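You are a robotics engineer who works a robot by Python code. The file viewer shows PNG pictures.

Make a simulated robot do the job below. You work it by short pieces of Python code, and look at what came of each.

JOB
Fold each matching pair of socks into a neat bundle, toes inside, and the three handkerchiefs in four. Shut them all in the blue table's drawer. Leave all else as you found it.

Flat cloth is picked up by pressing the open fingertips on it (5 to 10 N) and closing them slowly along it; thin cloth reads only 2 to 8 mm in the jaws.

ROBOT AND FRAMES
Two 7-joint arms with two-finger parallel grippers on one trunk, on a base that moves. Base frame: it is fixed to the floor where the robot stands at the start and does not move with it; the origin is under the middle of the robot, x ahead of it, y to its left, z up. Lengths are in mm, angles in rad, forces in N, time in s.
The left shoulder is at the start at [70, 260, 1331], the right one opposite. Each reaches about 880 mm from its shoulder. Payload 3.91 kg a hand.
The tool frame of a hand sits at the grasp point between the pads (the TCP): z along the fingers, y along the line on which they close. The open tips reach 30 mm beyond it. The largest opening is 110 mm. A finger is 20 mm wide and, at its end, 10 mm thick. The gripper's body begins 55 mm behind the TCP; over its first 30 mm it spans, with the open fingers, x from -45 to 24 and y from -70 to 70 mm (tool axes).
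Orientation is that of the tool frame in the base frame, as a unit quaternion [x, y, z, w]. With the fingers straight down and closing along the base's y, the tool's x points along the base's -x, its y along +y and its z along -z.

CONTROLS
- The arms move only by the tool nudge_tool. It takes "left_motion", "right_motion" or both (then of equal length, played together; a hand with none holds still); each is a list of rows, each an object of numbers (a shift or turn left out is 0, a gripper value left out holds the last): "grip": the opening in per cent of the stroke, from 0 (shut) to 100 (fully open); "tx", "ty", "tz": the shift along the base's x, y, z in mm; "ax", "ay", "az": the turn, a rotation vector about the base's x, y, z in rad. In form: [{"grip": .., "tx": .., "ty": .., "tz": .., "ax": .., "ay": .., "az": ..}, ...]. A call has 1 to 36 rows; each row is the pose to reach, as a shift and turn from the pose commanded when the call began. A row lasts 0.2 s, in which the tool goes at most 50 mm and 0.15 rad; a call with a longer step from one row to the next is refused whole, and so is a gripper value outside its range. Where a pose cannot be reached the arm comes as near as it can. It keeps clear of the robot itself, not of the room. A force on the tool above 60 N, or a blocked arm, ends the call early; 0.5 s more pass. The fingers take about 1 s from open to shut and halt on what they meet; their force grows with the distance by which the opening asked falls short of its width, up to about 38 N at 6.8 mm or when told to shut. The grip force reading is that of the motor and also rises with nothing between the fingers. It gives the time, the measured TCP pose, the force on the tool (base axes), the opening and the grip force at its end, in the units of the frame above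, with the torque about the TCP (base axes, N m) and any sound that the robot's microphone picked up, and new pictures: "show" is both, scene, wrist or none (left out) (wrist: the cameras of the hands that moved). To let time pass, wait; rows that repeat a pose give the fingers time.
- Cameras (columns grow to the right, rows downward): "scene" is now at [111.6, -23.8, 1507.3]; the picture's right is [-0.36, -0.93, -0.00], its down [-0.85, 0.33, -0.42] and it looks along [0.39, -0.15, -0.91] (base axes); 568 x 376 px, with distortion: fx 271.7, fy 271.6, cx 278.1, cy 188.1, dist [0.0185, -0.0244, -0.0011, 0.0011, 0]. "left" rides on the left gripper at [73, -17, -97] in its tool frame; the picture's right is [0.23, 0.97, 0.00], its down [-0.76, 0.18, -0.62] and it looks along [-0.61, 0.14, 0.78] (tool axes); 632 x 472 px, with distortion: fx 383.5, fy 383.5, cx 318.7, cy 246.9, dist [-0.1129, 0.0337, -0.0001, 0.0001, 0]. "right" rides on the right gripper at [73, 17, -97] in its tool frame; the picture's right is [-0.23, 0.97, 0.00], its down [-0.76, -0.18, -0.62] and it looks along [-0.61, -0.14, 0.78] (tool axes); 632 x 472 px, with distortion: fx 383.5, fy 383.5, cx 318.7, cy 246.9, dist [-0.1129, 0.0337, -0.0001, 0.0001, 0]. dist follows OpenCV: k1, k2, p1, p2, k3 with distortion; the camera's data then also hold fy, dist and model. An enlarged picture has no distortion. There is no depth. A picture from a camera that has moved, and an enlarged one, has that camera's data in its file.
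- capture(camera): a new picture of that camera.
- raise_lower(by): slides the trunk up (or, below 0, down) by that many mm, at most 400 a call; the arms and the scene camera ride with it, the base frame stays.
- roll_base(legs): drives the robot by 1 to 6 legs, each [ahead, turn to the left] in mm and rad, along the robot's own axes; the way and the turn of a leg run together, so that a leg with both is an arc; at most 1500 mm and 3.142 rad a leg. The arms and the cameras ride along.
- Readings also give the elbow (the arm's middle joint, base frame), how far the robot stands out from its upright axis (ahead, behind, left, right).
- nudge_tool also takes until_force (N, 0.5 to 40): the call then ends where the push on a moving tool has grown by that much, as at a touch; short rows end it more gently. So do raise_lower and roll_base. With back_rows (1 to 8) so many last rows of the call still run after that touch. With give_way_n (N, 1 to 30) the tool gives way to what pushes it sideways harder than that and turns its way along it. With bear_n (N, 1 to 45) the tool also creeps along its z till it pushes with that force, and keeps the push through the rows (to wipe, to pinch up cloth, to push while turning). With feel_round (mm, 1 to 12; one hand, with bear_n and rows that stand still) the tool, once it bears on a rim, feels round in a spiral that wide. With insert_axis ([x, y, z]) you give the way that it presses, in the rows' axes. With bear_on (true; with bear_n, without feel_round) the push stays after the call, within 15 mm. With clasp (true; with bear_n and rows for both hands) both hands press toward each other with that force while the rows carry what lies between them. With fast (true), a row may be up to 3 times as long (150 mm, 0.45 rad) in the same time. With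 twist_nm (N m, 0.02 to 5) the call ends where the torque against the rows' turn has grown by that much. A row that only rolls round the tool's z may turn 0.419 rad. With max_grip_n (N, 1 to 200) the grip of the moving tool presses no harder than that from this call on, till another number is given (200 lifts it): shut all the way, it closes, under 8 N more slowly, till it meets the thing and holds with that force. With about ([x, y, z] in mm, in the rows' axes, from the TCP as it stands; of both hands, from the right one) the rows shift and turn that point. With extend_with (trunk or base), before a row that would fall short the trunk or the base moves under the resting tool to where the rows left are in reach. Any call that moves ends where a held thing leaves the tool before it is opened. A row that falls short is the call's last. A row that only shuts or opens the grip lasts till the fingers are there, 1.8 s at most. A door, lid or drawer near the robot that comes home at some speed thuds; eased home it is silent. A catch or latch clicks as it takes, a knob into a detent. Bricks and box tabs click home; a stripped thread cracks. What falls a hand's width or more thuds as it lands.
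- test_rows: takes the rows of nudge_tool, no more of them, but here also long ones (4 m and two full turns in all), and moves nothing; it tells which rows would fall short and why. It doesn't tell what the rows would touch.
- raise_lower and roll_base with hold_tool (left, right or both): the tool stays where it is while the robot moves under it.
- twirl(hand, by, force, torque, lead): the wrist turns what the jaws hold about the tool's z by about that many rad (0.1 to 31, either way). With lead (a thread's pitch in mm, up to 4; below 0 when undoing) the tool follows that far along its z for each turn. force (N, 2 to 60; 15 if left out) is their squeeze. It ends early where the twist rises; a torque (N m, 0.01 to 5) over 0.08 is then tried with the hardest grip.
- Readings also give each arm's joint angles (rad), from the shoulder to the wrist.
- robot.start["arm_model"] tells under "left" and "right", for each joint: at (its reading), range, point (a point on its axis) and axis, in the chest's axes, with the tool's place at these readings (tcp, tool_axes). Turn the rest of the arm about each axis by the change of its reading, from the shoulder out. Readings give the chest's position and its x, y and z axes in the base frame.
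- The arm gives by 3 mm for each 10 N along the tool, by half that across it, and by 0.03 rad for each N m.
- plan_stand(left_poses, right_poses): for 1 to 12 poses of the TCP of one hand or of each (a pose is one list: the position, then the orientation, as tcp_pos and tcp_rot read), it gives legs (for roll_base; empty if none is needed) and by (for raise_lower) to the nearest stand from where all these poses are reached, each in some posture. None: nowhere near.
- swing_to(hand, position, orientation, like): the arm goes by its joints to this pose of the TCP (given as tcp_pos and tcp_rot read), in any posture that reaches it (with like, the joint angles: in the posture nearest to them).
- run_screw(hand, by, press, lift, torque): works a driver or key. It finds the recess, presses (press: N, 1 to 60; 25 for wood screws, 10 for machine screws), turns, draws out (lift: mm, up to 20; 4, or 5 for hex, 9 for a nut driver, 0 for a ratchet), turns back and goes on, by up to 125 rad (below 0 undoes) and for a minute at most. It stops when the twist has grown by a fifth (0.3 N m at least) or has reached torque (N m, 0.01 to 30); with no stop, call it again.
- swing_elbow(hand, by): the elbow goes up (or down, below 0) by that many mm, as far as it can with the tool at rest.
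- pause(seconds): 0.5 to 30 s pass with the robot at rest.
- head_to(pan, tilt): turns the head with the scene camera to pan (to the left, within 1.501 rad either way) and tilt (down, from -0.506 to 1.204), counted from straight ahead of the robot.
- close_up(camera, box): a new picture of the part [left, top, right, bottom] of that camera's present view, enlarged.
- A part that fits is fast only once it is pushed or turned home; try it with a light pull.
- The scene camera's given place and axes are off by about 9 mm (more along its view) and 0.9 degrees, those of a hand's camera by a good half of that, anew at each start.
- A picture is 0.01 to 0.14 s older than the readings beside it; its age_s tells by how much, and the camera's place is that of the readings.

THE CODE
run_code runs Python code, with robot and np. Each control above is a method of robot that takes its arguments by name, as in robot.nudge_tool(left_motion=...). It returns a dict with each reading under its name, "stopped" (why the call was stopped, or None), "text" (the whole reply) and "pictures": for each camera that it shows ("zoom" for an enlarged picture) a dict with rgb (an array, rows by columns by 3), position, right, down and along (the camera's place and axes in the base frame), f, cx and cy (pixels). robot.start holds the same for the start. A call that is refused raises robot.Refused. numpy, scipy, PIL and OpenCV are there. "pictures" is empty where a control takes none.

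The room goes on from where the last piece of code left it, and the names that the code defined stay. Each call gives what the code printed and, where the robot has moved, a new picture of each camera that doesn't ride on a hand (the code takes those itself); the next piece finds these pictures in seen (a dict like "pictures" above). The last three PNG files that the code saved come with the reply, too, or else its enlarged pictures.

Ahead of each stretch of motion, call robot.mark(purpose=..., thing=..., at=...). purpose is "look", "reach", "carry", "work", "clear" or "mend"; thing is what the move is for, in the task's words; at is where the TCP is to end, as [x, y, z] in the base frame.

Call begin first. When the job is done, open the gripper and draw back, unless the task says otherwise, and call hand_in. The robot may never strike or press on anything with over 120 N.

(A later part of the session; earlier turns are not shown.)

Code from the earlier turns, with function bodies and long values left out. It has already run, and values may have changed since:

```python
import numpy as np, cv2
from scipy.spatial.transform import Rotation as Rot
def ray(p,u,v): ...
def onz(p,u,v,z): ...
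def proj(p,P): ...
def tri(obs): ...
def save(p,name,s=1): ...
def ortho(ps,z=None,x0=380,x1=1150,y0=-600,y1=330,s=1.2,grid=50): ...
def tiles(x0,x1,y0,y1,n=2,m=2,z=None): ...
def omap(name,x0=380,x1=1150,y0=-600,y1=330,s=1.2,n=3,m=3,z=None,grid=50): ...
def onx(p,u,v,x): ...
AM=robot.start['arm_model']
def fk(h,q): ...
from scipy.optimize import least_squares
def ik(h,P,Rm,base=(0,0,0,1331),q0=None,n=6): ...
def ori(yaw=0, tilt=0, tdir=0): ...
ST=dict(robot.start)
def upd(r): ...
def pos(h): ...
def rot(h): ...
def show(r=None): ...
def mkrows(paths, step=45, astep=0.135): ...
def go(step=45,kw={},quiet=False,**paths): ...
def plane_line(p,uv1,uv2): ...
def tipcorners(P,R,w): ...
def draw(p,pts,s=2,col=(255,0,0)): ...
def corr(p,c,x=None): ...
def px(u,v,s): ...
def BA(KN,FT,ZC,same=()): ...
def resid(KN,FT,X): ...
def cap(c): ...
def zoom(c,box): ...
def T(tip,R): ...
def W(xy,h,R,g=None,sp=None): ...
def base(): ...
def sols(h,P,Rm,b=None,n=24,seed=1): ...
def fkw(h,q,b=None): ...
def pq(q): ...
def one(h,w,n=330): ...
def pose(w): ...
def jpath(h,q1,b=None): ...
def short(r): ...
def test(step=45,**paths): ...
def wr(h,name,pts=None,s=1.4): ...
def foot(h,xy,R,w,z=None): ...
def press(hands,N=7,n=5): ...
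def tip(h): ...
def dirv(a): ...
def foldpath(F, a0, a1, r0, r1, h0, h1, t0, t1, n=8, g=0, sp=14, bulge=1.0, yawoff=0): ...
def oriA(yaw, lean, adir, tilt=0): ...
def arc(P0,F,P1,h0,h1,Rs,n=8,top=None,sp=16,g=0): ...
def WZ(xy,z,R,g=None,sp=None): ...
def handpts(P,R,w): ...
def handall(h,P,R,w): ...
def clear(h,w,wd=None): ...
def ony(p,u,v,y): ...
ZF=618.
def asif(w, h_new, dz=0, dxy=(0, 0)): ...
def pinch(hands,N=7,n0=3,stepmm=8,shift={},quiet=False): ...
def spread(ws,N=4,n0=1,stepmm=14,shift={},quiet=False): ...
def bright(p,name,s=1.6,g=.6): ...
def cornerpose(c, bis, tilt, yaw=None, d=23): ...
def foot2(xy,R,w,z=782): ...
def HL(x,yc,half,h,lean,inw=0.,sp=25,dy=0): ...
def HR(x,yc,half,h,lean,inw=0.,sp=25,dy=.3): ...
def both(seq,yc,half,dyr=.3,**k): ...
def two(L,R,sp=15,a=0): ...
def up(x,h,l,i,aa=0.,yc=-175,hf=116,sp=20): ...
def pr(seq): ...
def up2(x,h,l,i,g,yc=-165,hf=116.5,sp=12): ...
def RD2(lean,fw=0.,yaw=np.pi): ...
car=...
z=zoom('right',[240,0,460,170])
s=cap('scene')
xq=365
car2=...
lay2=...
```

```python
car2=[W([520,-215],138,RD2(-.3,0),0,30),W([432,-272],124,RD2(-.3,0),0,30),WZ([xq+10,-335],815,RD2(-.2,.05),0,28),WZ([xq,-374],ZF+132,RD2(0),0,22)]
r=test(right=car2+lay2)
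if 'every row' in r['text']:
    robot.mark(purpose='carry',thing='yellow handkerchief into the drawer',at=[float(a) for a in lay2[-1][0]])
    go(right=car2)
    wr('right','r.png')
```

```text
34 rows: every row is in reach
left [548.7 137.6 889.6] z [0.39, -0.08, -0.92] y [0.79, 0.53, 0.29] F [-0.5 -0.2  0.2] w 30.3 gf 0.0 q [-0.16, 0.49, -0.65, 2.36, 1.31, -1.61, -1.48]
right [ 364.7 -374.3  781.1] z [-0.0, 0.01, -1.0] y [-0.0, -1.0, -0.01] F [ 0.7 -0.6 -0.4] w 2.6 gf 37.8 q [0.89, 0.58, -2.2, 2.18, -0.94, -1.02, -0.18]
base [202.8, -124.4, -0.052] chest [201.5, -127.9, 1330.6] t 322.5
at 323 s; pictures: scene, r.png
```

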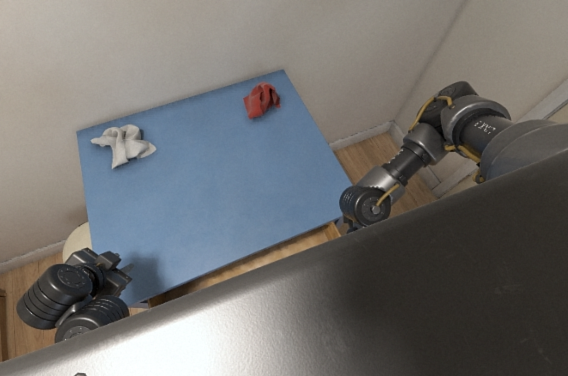

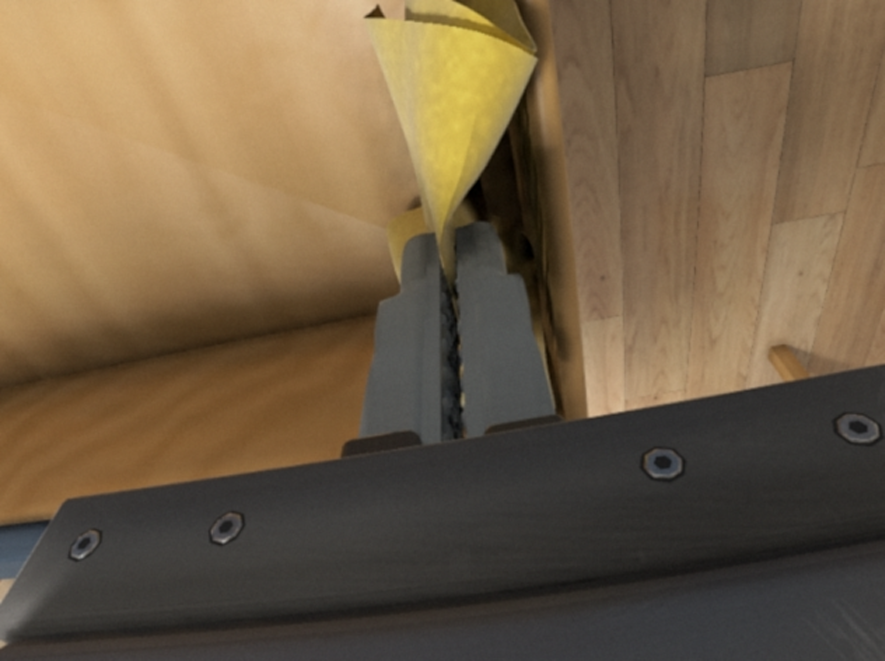

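```python
z=zoom('right',[230,0,470,320]); bright(z,'r.png',1.6,.6)
z=zoom('scene',[300,170,400,250]); bright(z,'z.png',1.2,.7)
```

```text
at 323 s; pictures: r.png, z.png
```

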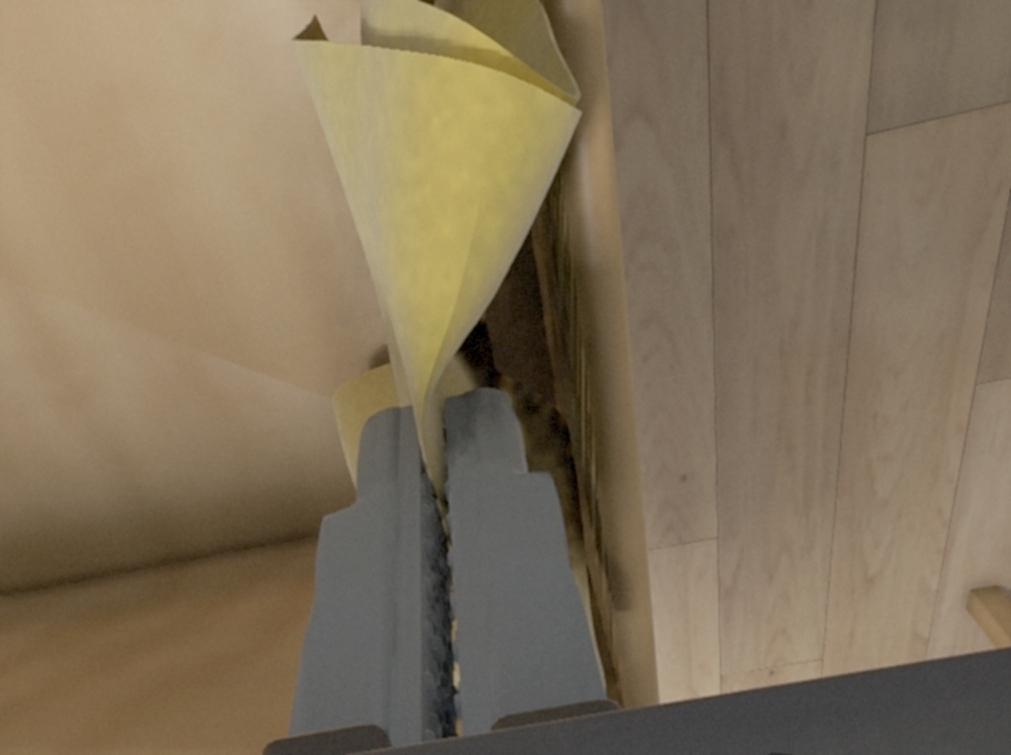

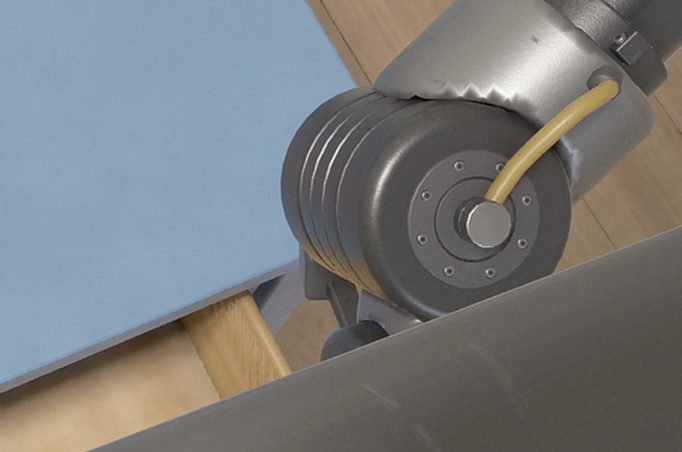

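```python
lay2=[WZ([xq,-366],ZF+108,RD2(.1),0,12),WZ([xq,-335],ZF+80,RD2(.22),0,14),WZ([xq,-292],ZF+44,RD2(.36),0,14),WZ([xq,-256],ZF+14,RD2(.45),0,12)]
r=test(right=lay2)
if 'every row' in r['text']:
    go(right=lay2)
    p=cap('right');bright(p,'r.png',1.4,.7)
```

```text
17 rows: every row is in reach
left [548.8 137.8 889.5] z [0.39, -0.08, -0.92] y [0.79, 0.53, 0.29] F [-0.4 -0.3  0.2] w 30.3 gf 0.2 q [-0.16, 0.49, -0.65, 2.36, 1.31, -1.61, -1.48]
right [ 364.9 -241.8  659.4] z [0.0, -0.43, -0.9] y [-0.0, -0.9, 0.43] F [ 0.  -0.5 -0.3] w 2.6 gf 38.1 q [0.64, -0.21, -2.29, 1.2, -1.38, -0.67, 0.23]
base [202.8, -124.4, -0.052] chest [201.6, -127.7, 1330.5] t 326.6
at 327 s; pictures: scene, r.png
```

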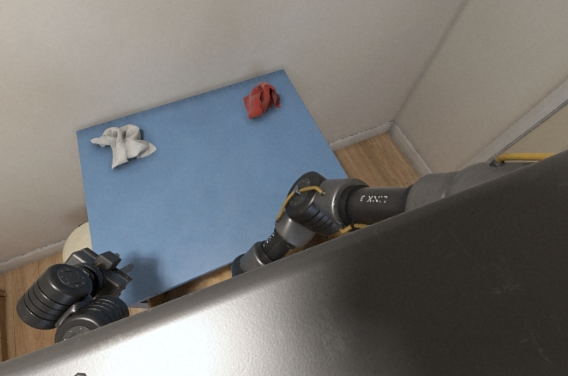

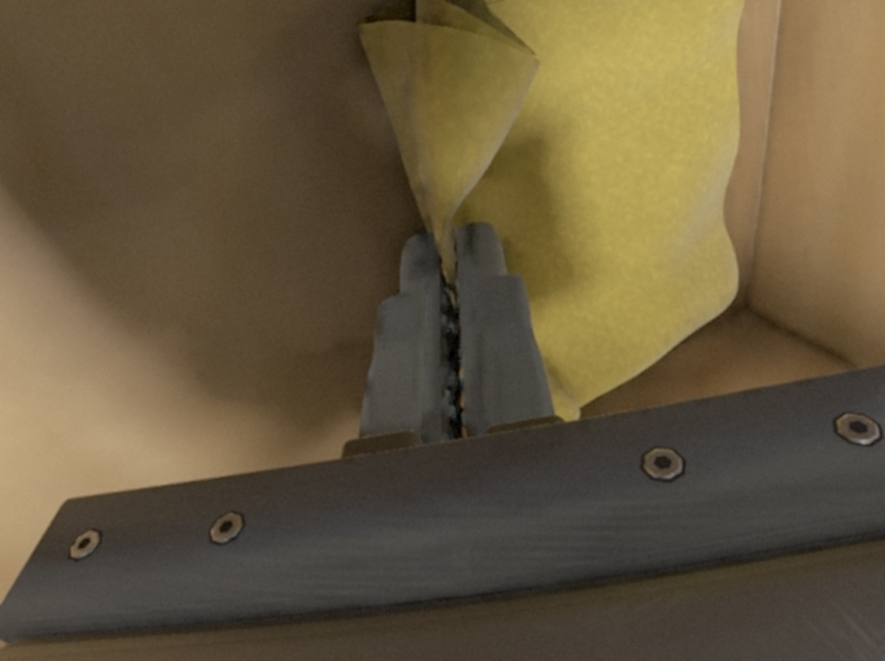

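```python
rel=[WZ([xq,-252],ZF+13,RD2(.45),9,3),WZ([xq,-243],ZF+13,RD2(.45),17,4),WZ([xq,-218],ZF+15,RD2(.45),20,9),WZ([xq,-205],ZF+60,RD2(.4),24,25),WZ([xq,-235],ZF+150,RD2(.2),30,30)]
r=test(right=rel)
for w in rel: print(clear('right',w))
if 'every row' in r['text']:
    robot.mark(purpose='clear',thing='yellow handkerchief',at=[float(a) for a in rel[-1][0]])
    go(right=rel)
    p=cap('right');bright(p,'r.png',1.4,.7)
```

```text
14 rows: right hand would fall short: row 6, 7, 8, 9, 10 (row 6: the arm would meet the robot's body; short by 8.0 mm and 0.0 rad; another posture of the arm reaches the last pose; )
{'top': 21, 'front': 49, 'lside': 269, 'rside': 118, 'floor': 7}
{'top': 21, 'front': 49, 'lside': 261, 'rside': 127, 'floor': 5}
{'top': 21, 'front': 49, 'lside': 236, 'rside': 152, 'floor': 6}
{'top': 21, 'front': 52, 'lside': 233, 'rside': 165, 'floor': 51}
{'top': 95, 'front': 88, 'lside': 306, 'rside': 140, 'floor': 145}
at 327 s; pictures: scene
```

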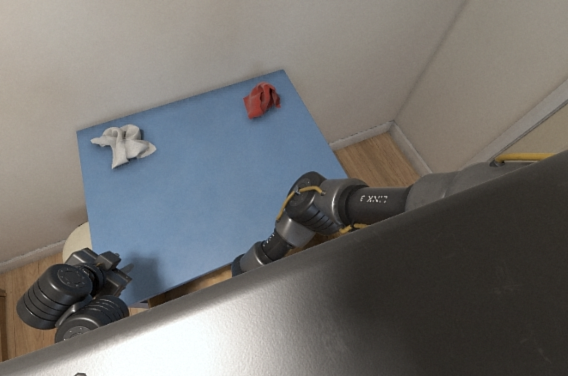

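```python
rel=[WZ([xq,-252],ZF+13,RD2(.45),9,3),WZ([xq,-243],ZF+13,RD2(.42),17,4),WZ([xq,-218],ZF+15,RD2(.25),20,9),WZ([xq,-210],ZF+60,RD2(.15),24,25),WZ([xq,-262],ZF+150,RD2(0),30,30)]
r=test(right=rel)
if 'every row' in r['text']:
    robot.mark(purpose='clear',thing='yellow handkerchief',at=[float(a) for a in rel[-1][0]])
    go(right=rel)
    p=cap('right');bright(p,'r.png',1.4,.7)
```

```text
14 rows: every row is in reach
left [548.7 137.9 889.4] z [0.39, -0.08, -0.92] y [0.79, 0.53, 0.29] F [-0.5 -0.5  0.4] w 30.3 gf 0.0 q [-0.16, 0.49, -0.65, 2.36, 1.32, -1.61, -1.49]
right [ 365.1 -262.4  797.2] z [0.0, -0.01, -1.0] y [0.0, -1.0, 0.01] F [ 0.8 -0.5 -0.1] w 29.9 gf 0.1 q [0.96, 0.06, -2.27, 2.13, -1.32, -0.89, 0.56]
base [202.8, -124.4, -0.052] chest [201.5, -127.4, 1331.3] t 330.1
at 330 s; pictures: scene, r.png
```

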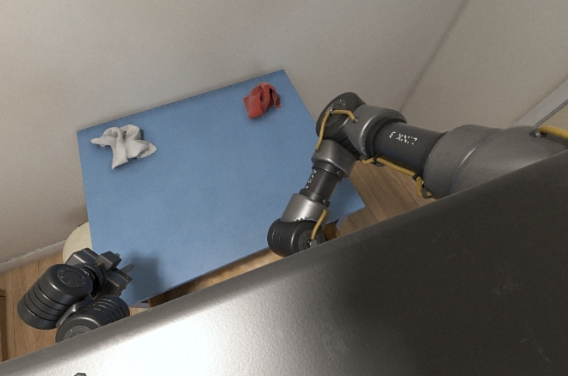

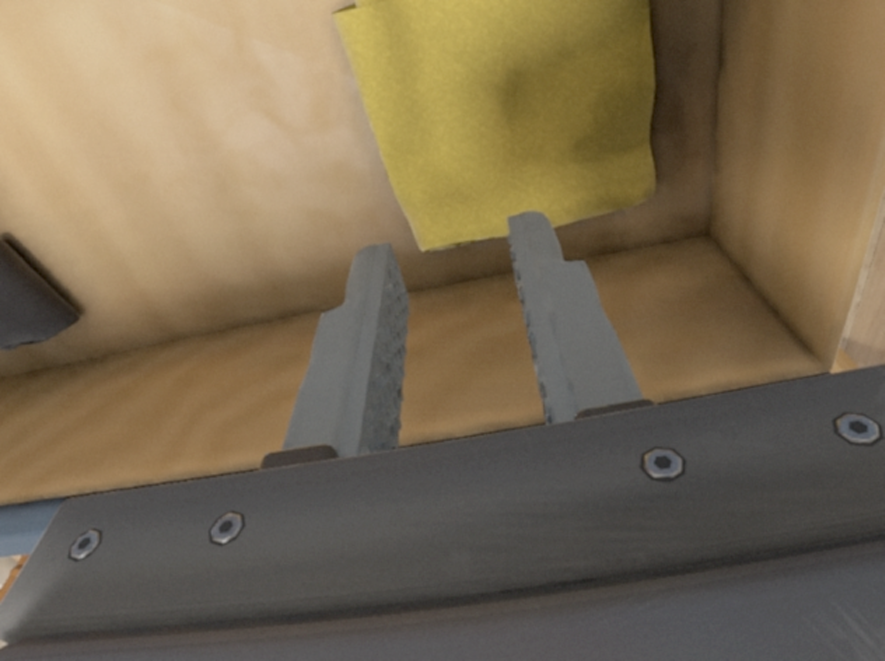

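```python
p=cap('right')
save(ortho([p],ZF+4,250,480,-420,60,2.0,50),'o.png')
zr=zoom('scene',[232,72,292,128]); bright(zr,'zr.png',1.6,.9)
zw=zoom('scene',[84,112,164,178]); bright(zw,'zw.png',1.6,1.1)
```

```text
at 330 s; pictures: o.png, zr.png, zw.png
```

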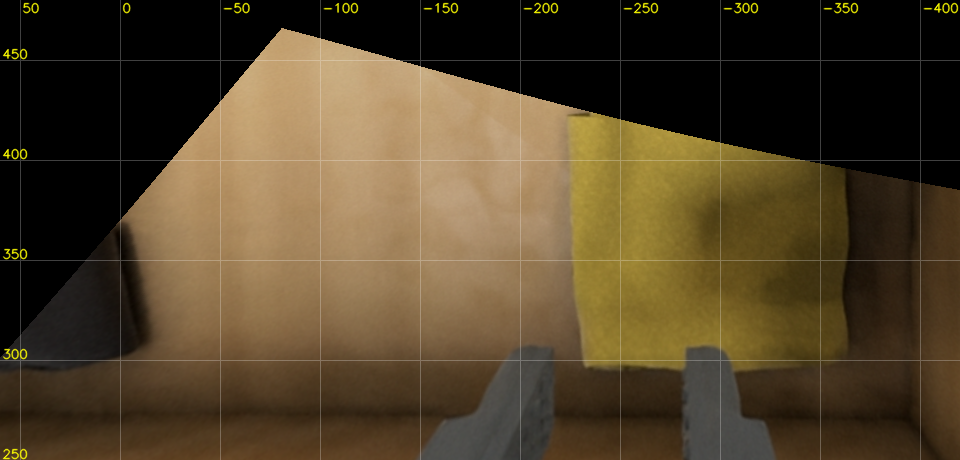

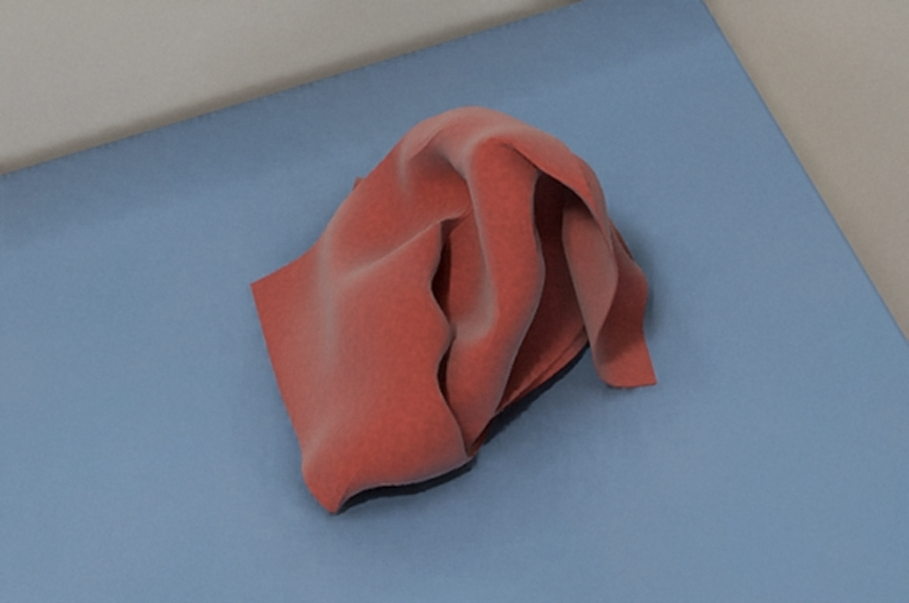

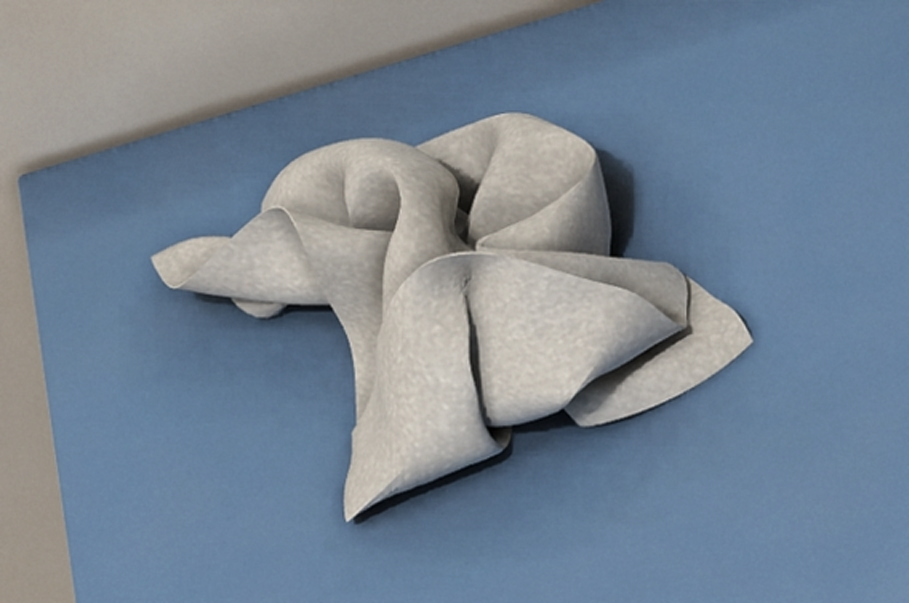

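```python
save(ortho([zr],783,850,1080,-480,-250,4.0,25),'o.png')
save(ortho([zw],783,850,1080,-20,230,4.0,25),'o2.png')
am=robot.start['arm_model']['right']
print([ (np.round(j['range'],2).tolist()) for j in am['joints']] if 'joints' in am else am.keys())
```

```text
dict_keys(['at', 'range', 'point', 'axis', 'slides', 'tcp', 'tool_axes'])
at 330 s; pictures: o.png, o2.png
```

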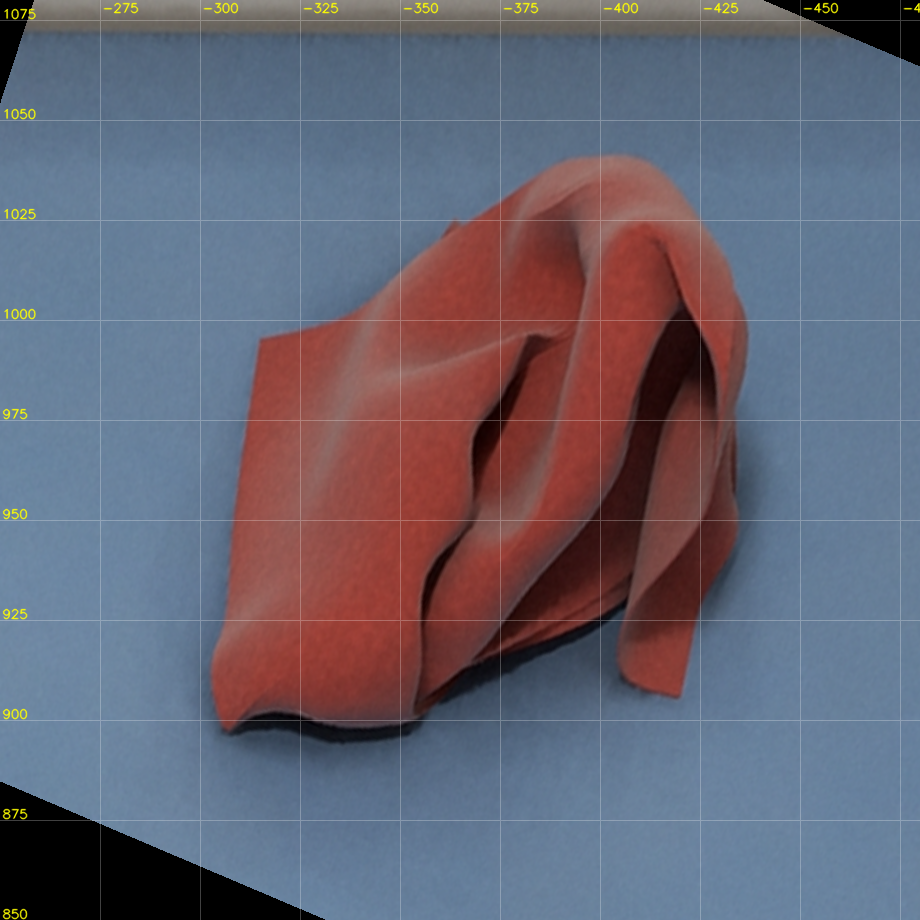

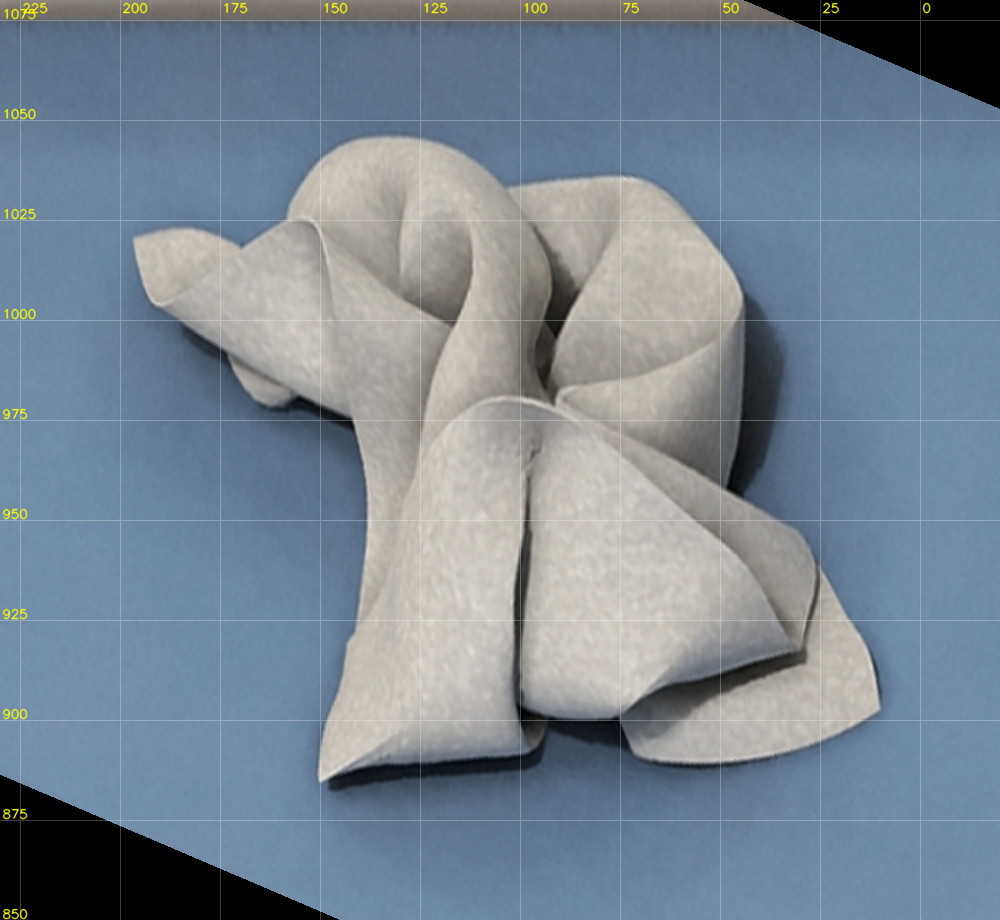

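```python
print(np.round(AM['right']['range'],2).tolist())
yB=-.2
RB=ori(yB,.5,yB)
gB=np.array([921,-415.])
app=[WZ([440,-300],850,ori(2.6,.1,0),34,35),W([600,-350],100,ori(1.5,.25,0),36,40),W([790,-395],85,ori(.3,.45,0),36,40),W(gB-[22,-4],50,RB,36,30)]
r=test(right=app+[W(gB,10,RB,36,15)])
print(one('right',W(gB,8,RB)))
for w in app: print(clear('right',w))
```

```text
[[-1.15, 2.97], [-0.4, 2.57], [-2.57, 2.57], [0.03, 2.51], [-1.47, 1.47], [-2.01, 2.01], [-3.0, 3.0]]
31 rows: right hand would fall short: row 26, 27, 28, 29, 30, 31 (row 26: joint 3, 7 at its end; short by 4.0 mm and 0.454 rad; another posture of the arm reaches the last pose; )
right hand would fall short: row 1 (row 1: joint 3, 7 at its end; short by 67.0 mm and 0.349 rad; another posture of the arm reaches the last pose; )
{'top': 74, 'front': 179, 'lside': 407, 'rside': 129, 'floor': 230}
{'top': 90, 'front': 308, 'lside': 486, 'rside': 135, 'floor': 252}
{'top': 74, 'front': 419, 'lside': 506, 'rside': 138, 'floor': 248}
{'top': 42, 'front': 508, 'lside': 514, 'rside': 153, 'floor': 267}
at 330 s; pictures: scene
```

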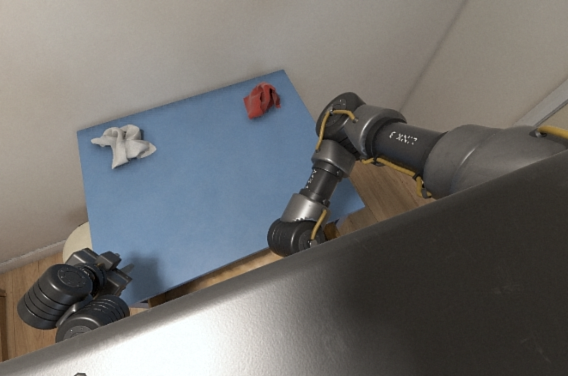

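```python
np.set_printoptions(precision=2,suppress=True,linewidth=170)
def lst(h,w,k=5,n=24):
    S=sols(h,w[0],w[1],n=n)
    if not S: print('  none');return S
    idx=np.unique(np.round(np.linspace(0,len(S)-1,k)).astype(int))
    for i in idx: print('  ',S[i])
    return S
for y_ in (-.2,0,.3,np.pi-.2):
    print('yaw',y_);lst('right',W(gB,8,ori(y_,.5 if y_<2 else -.5,y_)))
print('hang');lst('right',HR(700,-150,118,280,.9,.1))
print('hangL');lst('left',HL(700,-150,118,280,.9,.1))
```

```text
yaw -0.2
   [ 1.05 -0.32  1.5   0.64  0.6  -0.23 -1.56]
   [ 0.67  0.04 -0.22  0.77 -0.01 -0.95  0.35]
   [ 0.7   0.11 -0.39  0.76 -0.19 -0.92  0.64]
   [ 0.81  0.21 -0.73  0.7  -0.45 -0.8   1.12]
   [ 0.94  0.25 -1.11  0.65 -0.59 -0.62  1.53]
yaw 0
   [ 0.94 -0.29  1.12  0.66  0.61 -0.54 -1.44]
   [ 0.66  0.05 -0.1   0.77 -0.15 -0.92  0.17]
   [ 0.71  0.15 -0.33  0.74 -0.35 -0.86  0.53]
   [ 0.86  0.26 -0.84  0.67 -0.57 -0.63  1.11]
   [ 0.95  0.28 -1.13  0.65 -0.61 -0.49  1.37]
yaw 0.3
   [ 0.78 -0.17  0.63  0.69  0.29 -0.92 -1.1 ]
   [ 1.28  0.22 -2.49  0.71 -0.18  0.16  2.21]
   [ 0.86  0.24 -0.63  0.54 -0.65 -0.53  0.65]
   [ 0.88  0.25 -0.7   0.53 -0.66 -0.49  0.71]
   [ 1.    0.28 -1.21  0.53 -0.66 -0.22  1.13]
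yaw 2.941592653589793
   [ 1.07 -0.32  1.55  0.64  0.59 -0.21  1.54]
   [ 1.21  0.18 -2.13  0.66 -0.56 -0.15 -0.74]
   [ 1.07  0.24 -1.53  0.62 -0.63 -0.41 -1.24]
   [ 1.05  0.24 -1.46  0.62 -0.63 -0.45 -1.31]
   [ 0.96  0.25 -1.17  0.64 -0.6  -0.59 -1.56]
hang
   [ 0.14 -0.37  0.06  2.38 -0.94 -1.69 -1.26]
   [ 1.9  -0.09 -2.39  2.39 -1.4  -1.02  2.26]
   [ 0.21  0.05 -0.37  2.38 -0.41 -1.71 -1.17]
   [ 1.25  0.52 -2.    2.38  0.99 -1.69 -0.93]
   [ 1.01  0.57 -1.65  2.38  0.72 -1.7  -0.97]
hangL
   [ 0.14 -0.35  0.06  2.42 -1.21 -1.73 -0.62]
   [ 0.45  0.37 -0.81  2.4  -0.25 -1.79 -0.43]
   [ 0.57  0.45 -1.    2.4  -0.09 -1.8  -0.39]
   [ 1.23  0.53 -1.93  2.41  0.6  -1.78 -0.24]
   [ 0.97  0.56 -1.56  2.4   0.34 -1.79 -0.3 ]
at 330 s; pictures: none, as the robot has not moved
```

```python
def fkw(h,q):
    b=base();Rb=Rot.from_rotvec([0,0,b[2]]).as_matrix();p,R,pts,_=fk(h,q);o=np.array([b[0],b[1],b[3]])
    return Rb@p+o,Rb@R,pts@Rb.T+o
def near(h,w,q0):
    b=base();Rb=Rot.from_rotvec([0,0,b[2]]).as_matrix();Pc=Rb.T@(np.array(w[0],float)-[b[0],b[1],b[3]]);Rc=Rb.T@w[1]
    rg=np.array(AM[h]['range']);q0=np.array(q0,float)
    def f(q):
        p,R,_,_=fk(h,q);return np.r_[(p-Pc),200*Rot.from_matrix(R@Rc.T).as_rotvec(),1.0*(q-q0)]
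    o=least_squares(f,np.clip(q0,rg[:,0]+.03,rg[:,1]-.03),bounds=(rg[:,0]+.02,rg[:,1]-.02),max_nfev=80)
    return o.x,float(np.linalg.norm(o.fun[:6]))
def jpath(h,qa,qb,wd=36):
    for a in np.linspace(0,1,9):
        P,R,pts=fkw(h,qa+(qb-qa)*a);print(round(a,2),np.round(P),'z',R[:,2],'elbow',np.round(pts[3]),clear(h,(P,R,wd)))
print([k for k in ST if 'right' in k])
qn=np.array(ST['right_joints']) if 'right_joints' in ST else None
w1=WZ([450,-300],865,ori(2.75,.05,0),36,35)
w2=W(gB-[40,-8],85,RB,36)
qa,e=near('right',w1,[0.96,0.06,-2.27,2.13,-1.32,-0.89,0.56]);print(qa,e)
qb,e=near('right',w2,[0.7,0.11,-0.5,1.1,-0.2,-1.1,0.7]);print(qb,e)
jpath('right',qa,qb)
test(right=[w1])
```

```text
['right_tcp_pos', 'right_tcp_rot', 'right_ft_force', 'right_ft_torque', 'right_grip_width', 'right_gripper_force', 'right_joint angles', 'right_elbow', "right joints allow a turn about the tool's z of", 'right_mean force']
[ 1.3   0.17 -2.19  2.4  -1.34 -0.71  1.02] 0.007288534355018877
[ 0.55  0.15 -0.26  1.28 -0.32 -1.3   0.69] 0.003972503913417175
0.0 [ 449. -300.  895.] z [ 0.05  0.   -1.  ] elbow [ 614. -448. 1212.] {'top': 86, 'front': 198, 'lside': 416, 'rside': 141, 'floor': 246}
0.12 [ 483. -184.  905.] z [ 0.12  0.27 -0.95] elbow [ 605. -443. 1185.] {'top': 87, 'front': 228, 'lside': 324, 'rside': 231, 'floor': 249}
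0.25 [541. -95. 941.] z [ 0.24  0.47 -0.85] elbow [ 593. -439. 1160.] {'top': 120, 'front': 280, 'lside': 277, 'rside': 289, 'floor': 282}
0.38 [622. -48. 987.] z [ 0.4   0.56 -0.73] elbow [ 580. -437. 1135.] {'top': 166, 'front': 362, 'lside': 272, 'rside': 332, 'floor': 328}
0.5 [ 713.  -50. 1025.] z [ 0.57  0.53 -0.63] elbow [ 564. -437. 1112.] {'top': 206, 'front': 441, 'lside': 303, 'rside': 355, 'floor': 368}
0.62 [ 800. -100. 1039.] z [ 0.69  0.39 -0.61] elbow [ 547. -438. 1089.] {'top': 223, 'front': 494, 'lside': 357, 'rside': 347, 'floor': 389}
0.75 [ 864. -188. 1020.] z [ 0.73  0.21 -0.65] elbow [ 526. -441. 1067.] {'top': 207, 'front': 522, 'lside': 413, 'rside': 308, 'floor': 379}
0.88 [ 889. -296.  967.] z [ 0.65  0.03 -0.76] elbow [ 503. -444. 1046.] {'top': 155, 'front': 529, 'lside': 465, 'rside': 249, 'floor': 349}
1.0 [ 867. -404.  888.] z [ 0.47 -0.1  -0.88] elbow [ 477. -449. 1027.] {'top': 77, 'front': 503, 'lside': 518, 'rside': 179, 'floor': 294}
4 rows: every row is in reach
at 330 s; pictures: scene
```

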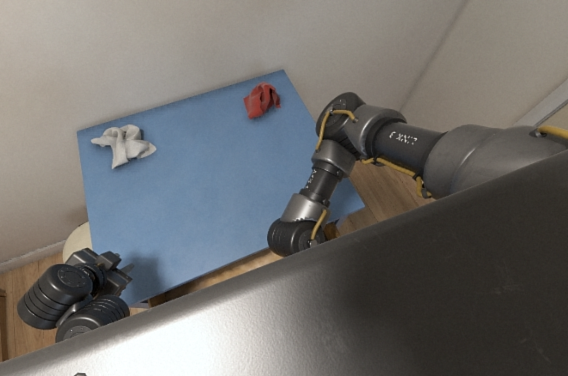

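```python
qb,e=near('right',w2,[0.9,0.3,-1.0,1.15,-0.7,-0.85,1.4]);print(qb,e)
jpath('right',qa,qb)
robot.mark(purpose='reach',thing='red handkerchief (corner)',at=[float(a) for a in W(gB,8,RB)[0]])
go(right=[w1],quiet=True)
try:
    r=upd(robot.swing_to(hand='right',position=[float(a) for a in w2[0]],orientation=[float(a) for a in Rot.from_matrix(w2[1]).as_quat()],like=[float(a) for a in qb]));show(r)
    pB=wr('right','r.png',foot2(gB-[7,0],RB,36))
except robot.Refused as e: print('refused',e)
```

```text
[ 0.82  0.38 -0.79  1.17 -0.91 -1.    1.67] 0.004431794942657803
0.0 [ 449. -300.  895.] z [ 0.05  0.   -1.  ] elbow [ 614. -448. 1212.] {'top': 86, 'front': 198, 'lside': 416, 'rside': 141, 'floor': 246}
0.12 [ 495. -234.  890.] z [ 0.13  0.13 -0.98] elbow [ 607. -455. 1196.] {'top': 76, 'front': 230, 'lside': 366, 'rside': 180, 'floor': 238}
0.25 [ 554. -187.  897.] z [ 0.22  0.23 -0.95] elbow [ 599. -462. 1180.] {'top': 79, 'front': 265, 'lside': 329, 'rside': 228, 'floor': 241}
0.38 [ 622. -162.  909.] z [ 0.33  0.27 -0.91] elbow [ 590. -471. 1166.] {'top': 89, 'front': 325, 'lside': 318, 'rside': 238, 'floor': 251}
0.5 [ 693. -165.  921.] z [ 0.42  0.26 -0.87] elbow [ 580. -480. 1152.] {'top': 101, 'front': 383, 'lside': 318, 'rside': 243, 'floor': 263}
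0.62 [ 760. -194.  927.] z [ 0.5   0.2  -0.84] elbow [ 569. -490. 1138.] {'top': 109, 'front': 428, 'lside': 348, 'rside': 239, 'floor': 276}
0.75 [ 815. -248.  925.] z [ 0.53  0.12 -0.84] elbow [ 557. -501. 1126.] {'top': 110, 'front': 458, 'lside': 403, 'rside': 222, 'floor': 293}
0.88 [ 853. -320.  912.] z [ 0.53  0.01 -0.85] elbow [ 544. -513. 1114.] {'top': 99, 'front': 487, 'lside': 455, 'rside': 201, 'floor': 304}
1.0 [ 867. -404.  888.] z [ 0.47 -0.1  -0.88] elbow [ 530. -525. 1103.] {'top': 77, 'front': 503, 'lside': 518, 'rside': 179, 'floor': 294}
left [548.7 137.7 889.6] z [0.39, -0.08, -0.92] y [0.79, 0.53, 0.29] F [-0.4 -0.4  0.3] w 30.3 gf 0.1 q [-0.16, 0.5, -0.65, 2.36, 1.31, -1.61, -1.47]
right [ 866.8 -404.1  887.9] z [0.47, -0.09, -0.88] y [0.2, 0.98, 0.0] F [ 0.5 -0.5 -0.1] w 36.0 gf 0.0 q [0.81, 0.37, -0.75, 1.18, -0.91, -1.02, 1.64]
base [202.8, -124.4, -0.052] chest [201.4, -127.9, 1330.2] t 334.4
at 334 s; pictures: scene, r.png
```

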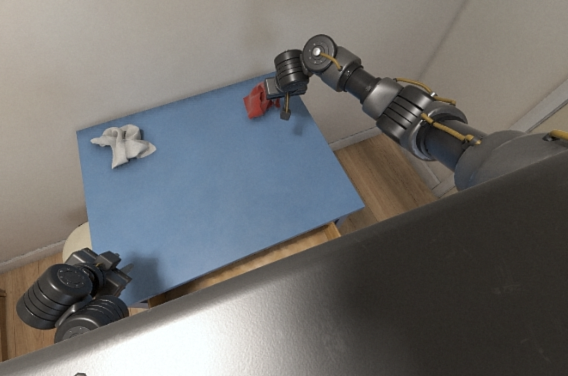

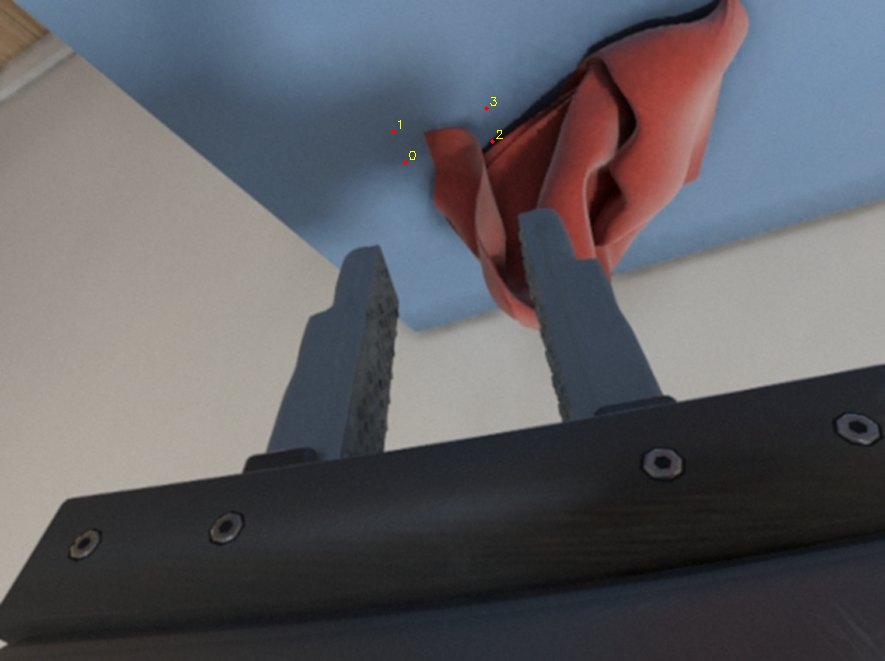

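```python
zb=zoom('right',[270,50,420,200]);save(zb['rgb'],'r.png');print(zb['rgb'].shape)
print(tri([(pB,*px(425,132,1.4)),(zr,*px(656,383,1.6))]))
print(tri([(pB,*px(470,131,1.4)),(zr,*px(606,381,1.6))]))
print(tri([(pB,*px(437,207,1.4)),(zr,*px(648,292,1.6))]))
print(tri([(pB,*px(698,180,1.4)),(zr,*px(252,285,1.6))]))
save(ortho([pB],783,850,1080,-480,-250,4.0,25),'o.png')
```

```text
(472, 632, 3)
(array([ 898.67, -416.75,  792.19]), [0.4, 0.4])
(array([ 903.57, -401.65,  794.82]), [0.5, 0.5])
(array([ 917.59, -422.31,  811.05]), [0.6, 0.6])
(array([ 998.28, -316.76,  780.72]), [1.3, 1.3])
at 334 s; pictures: r.png, o.png
```

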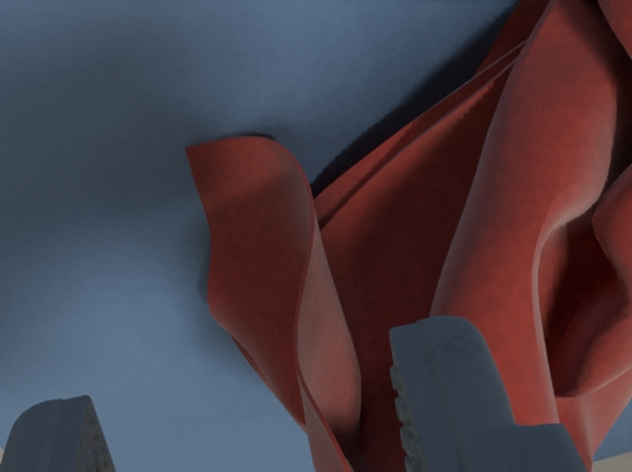

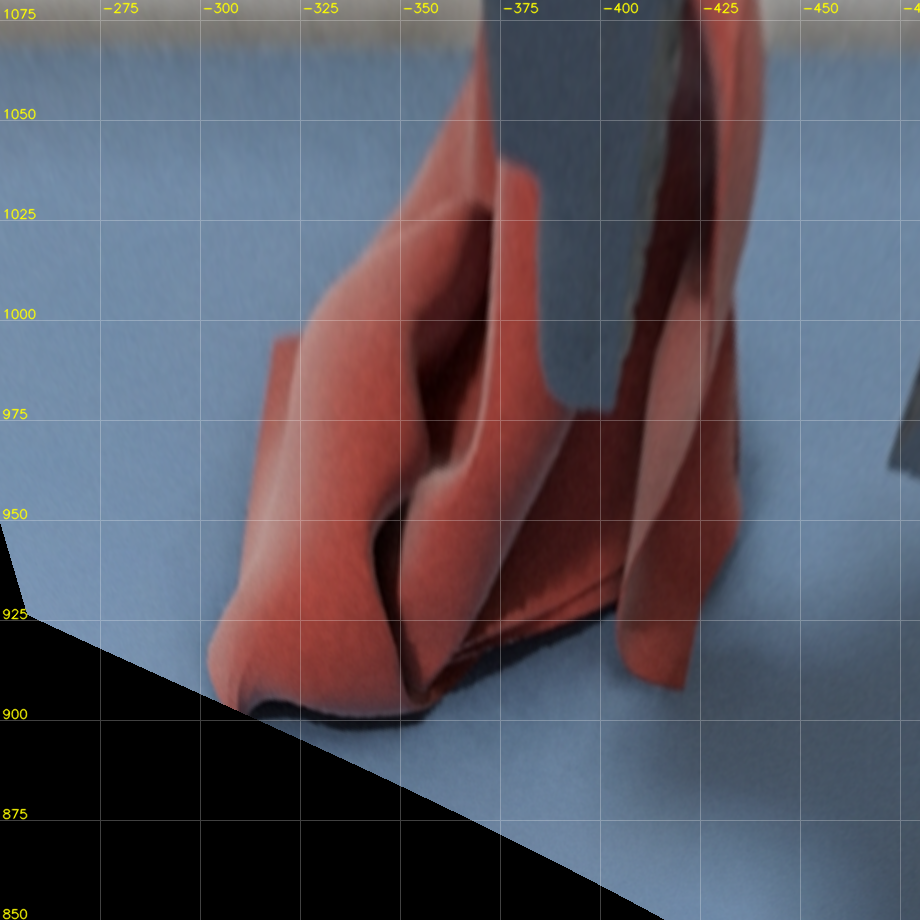

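```python
gB=np.array([917,-414.])
path=[W(gB-[8,-1],35,RB,34,25),W(gB,11,RB,32,12)]
r=test(right=path)
if 'every row' in r['text']:
    go(right=path,quiet=True)
    wr('right','r0.png')
    pinch(['right'],N=5,n0=2)
    wr('right','r.png')
```

```text
6 rows: every row is in reach
left [548.1 137.7 889.7] z [0.39, -0.08, -0.92] y [0.79, 0.53, 0.29] F [-0.5 -0.5  0.3] w 30.3 gf 0.2 q [-0.16, 0.49, -0.65, 2.36, 1.31, -1.61, -1.47]
right [ 905.3 -411.4  811.6] z [0.47, -0.09, -0.88] y [0.2, 0.98, 0.0] F [-2.7 -1.   4.2] w 7.0 gf 22.6 q [0.88, 0.24, -0.92, 0.68, -0.54, -0.72, 1.34]
base [202.8, -124.4, -0.052] chest [200.5, -127.7, 1330.2] t 338.3
right tip [ 919.35 -414.2   785.24] w 7.0
at 338 s; pictures: scene, r0.png, r.png
```

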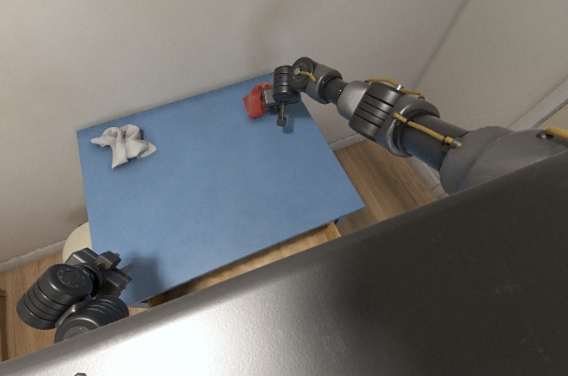

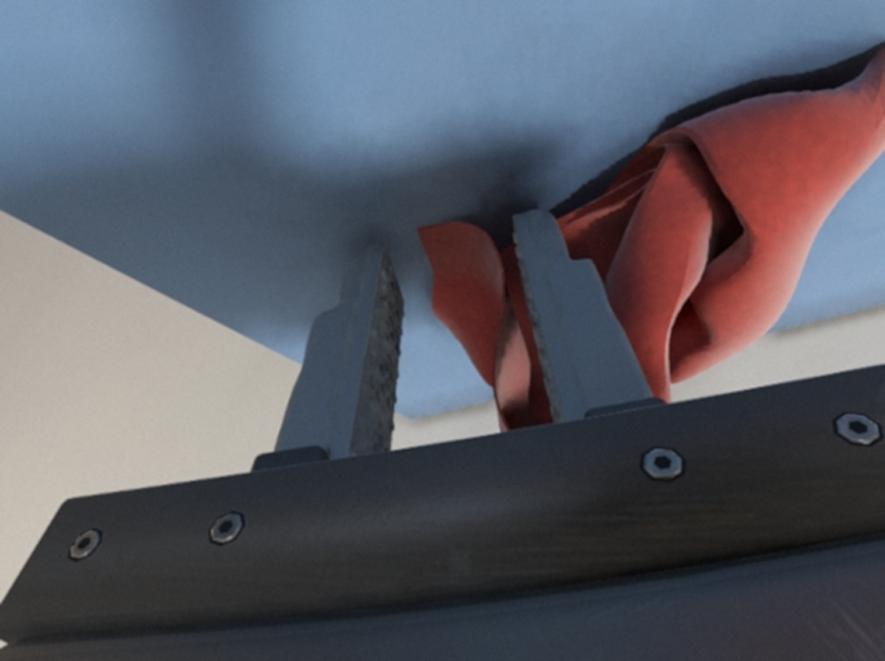

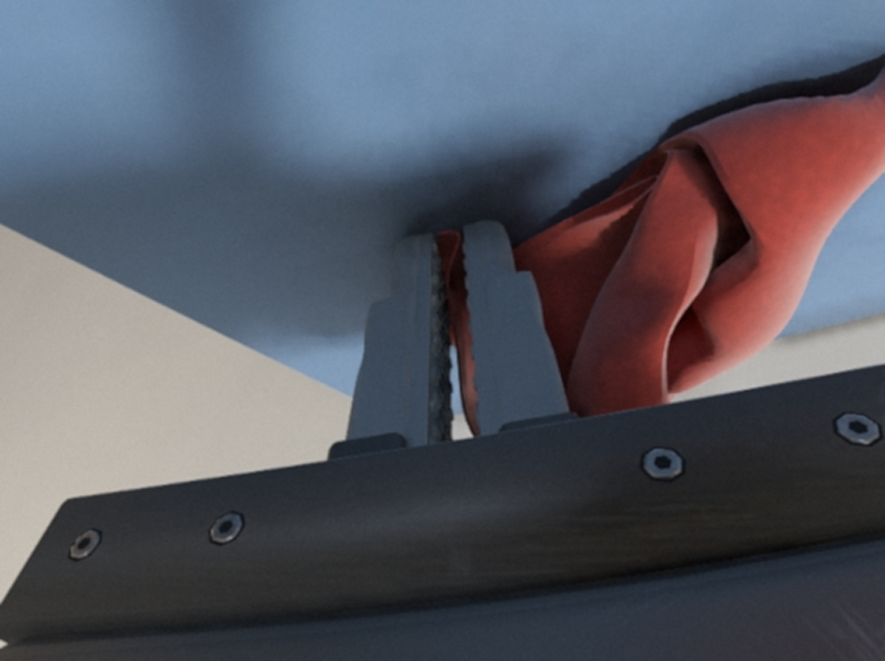

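```python
r=upd(robot.capture(camera='right'));print(r['text'][:400])
zb=zoom('right',[250,130,400,320]);bright(zb,'r.png',1.5,.7)
def HRy(x,y,h,lean,inw=0.,dy=.3,sp=35): return W([x,y],h,oriA(np.pi/2+dy,lean,0,inw),0,sp)
lift=[W([900,-405],90,ori(0,.6,0),0,25),W([850,-360],220,oriA(.5,.4,0,.4),0,35),HRy(770,-250,330,.9,.3,-.3),HRy(700,-100,345,.95,.3,0)]
drag=[HRy(680,-130,290,.85,.3,.1),HRy(680,-230,190,.6,.35,.2),HRy(690,-330,90,.4,.45,.2),HRy(700,-390,40,.3,.5,.2)]
r=test(right=lift)
r=test(right=lift+drag)
```

```text
taken
21 rows: every row is in reach
35 rows: every row is in reach
at 338 s; pictures: scene, r.png
```

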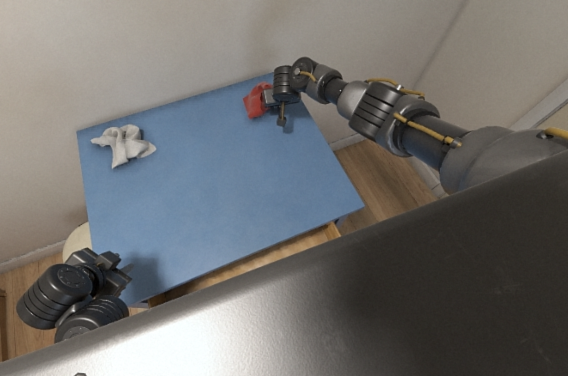

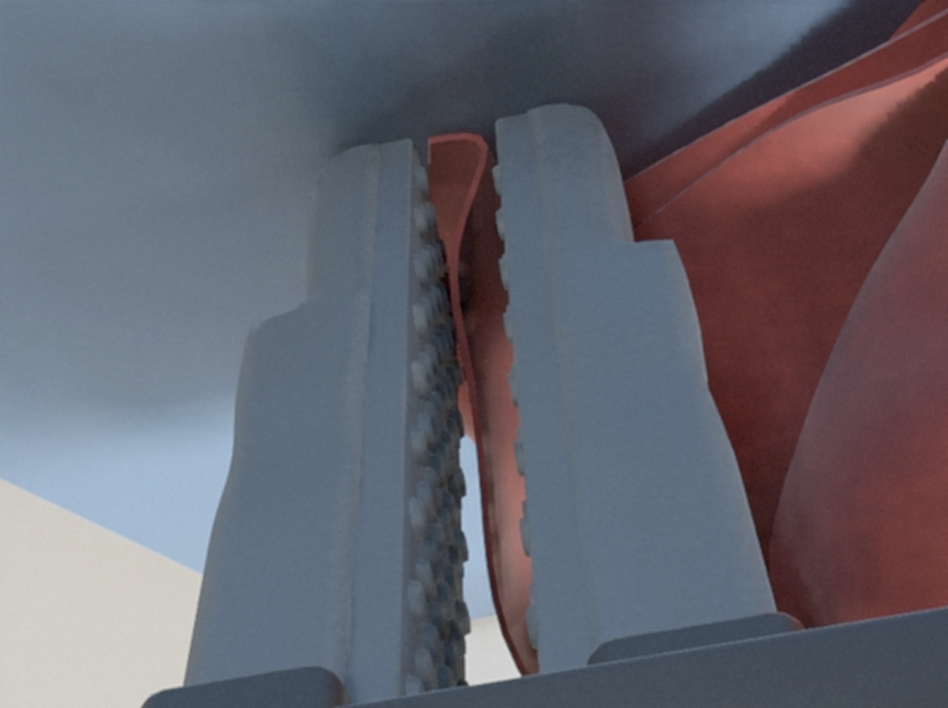

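```python
robot.mark(purpose='work',thing='red handkerchief (lift by a corner to shake out the heap)',at=[float(a) for a in lift[-1][0]])
go(right=lift[:2])
wr('right','r.png')
```

```text
STOPPED stopped in row 6 (right hand): the held thing left the tool; the commanded pose is now the measured one
left [549.1 137.6 889.3] z [0.39, -0.08, -0.92] y [0.79, 0.53, 0.29] F [-0.4 -0.4  0.2] w 30.3 gf 0.1 q [-0.16, 0.49, -0.65, 2.36, 1.31, -1.61, -1.48]
right [ 870.4 -395.3  922.1] z [0.6, 0.04, -0.8] y [-0.12, 0.99, -0.04] F [ 0.5 -0.7  0.4] w 0.0 gf 29.8 q [0.81, 0.5, -0.87, 1.37, -0.79, -0.86, 1.42]
base [202.8, -124.4, -0.052] chest [202.1, -127.8, 1330.9] t 339.9
at 340 s; pictures: scene, r.png
```

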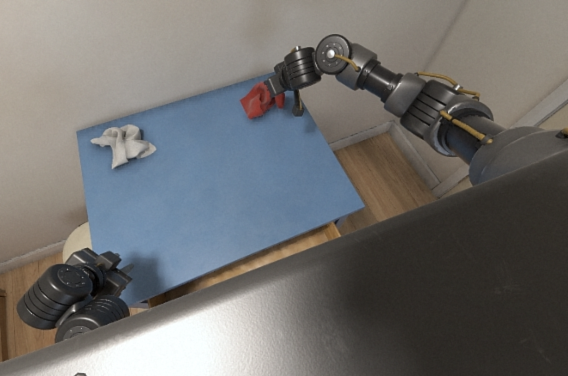

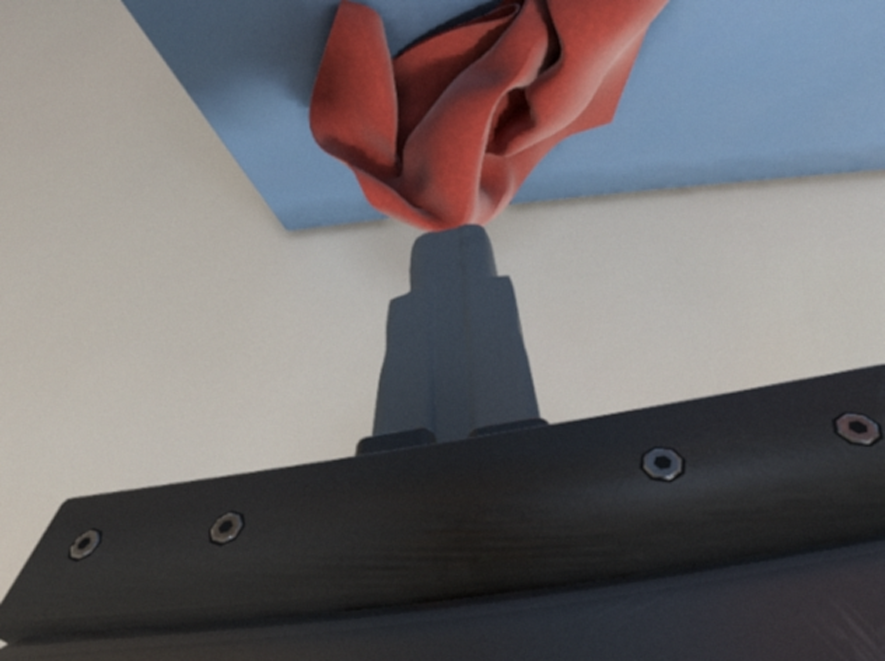

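```python
pB2=cap('right')
zr=zoom('scene',[232,72,296,128]); bright(zr,'zr.png',1.6,.9)
zb=zoom('right',[200,0,480,180]);bright(zb,'r.png',1.5,.8)
save(np.hstack([ortho([zr],783,850,1080,-480,-270,3.0,25),ortho([pB2],783,850,1080,-480,-270,3.0,25)]),'o.png')
```

```text
at 340 s; pictures: zr.png, r.png, o.png
```

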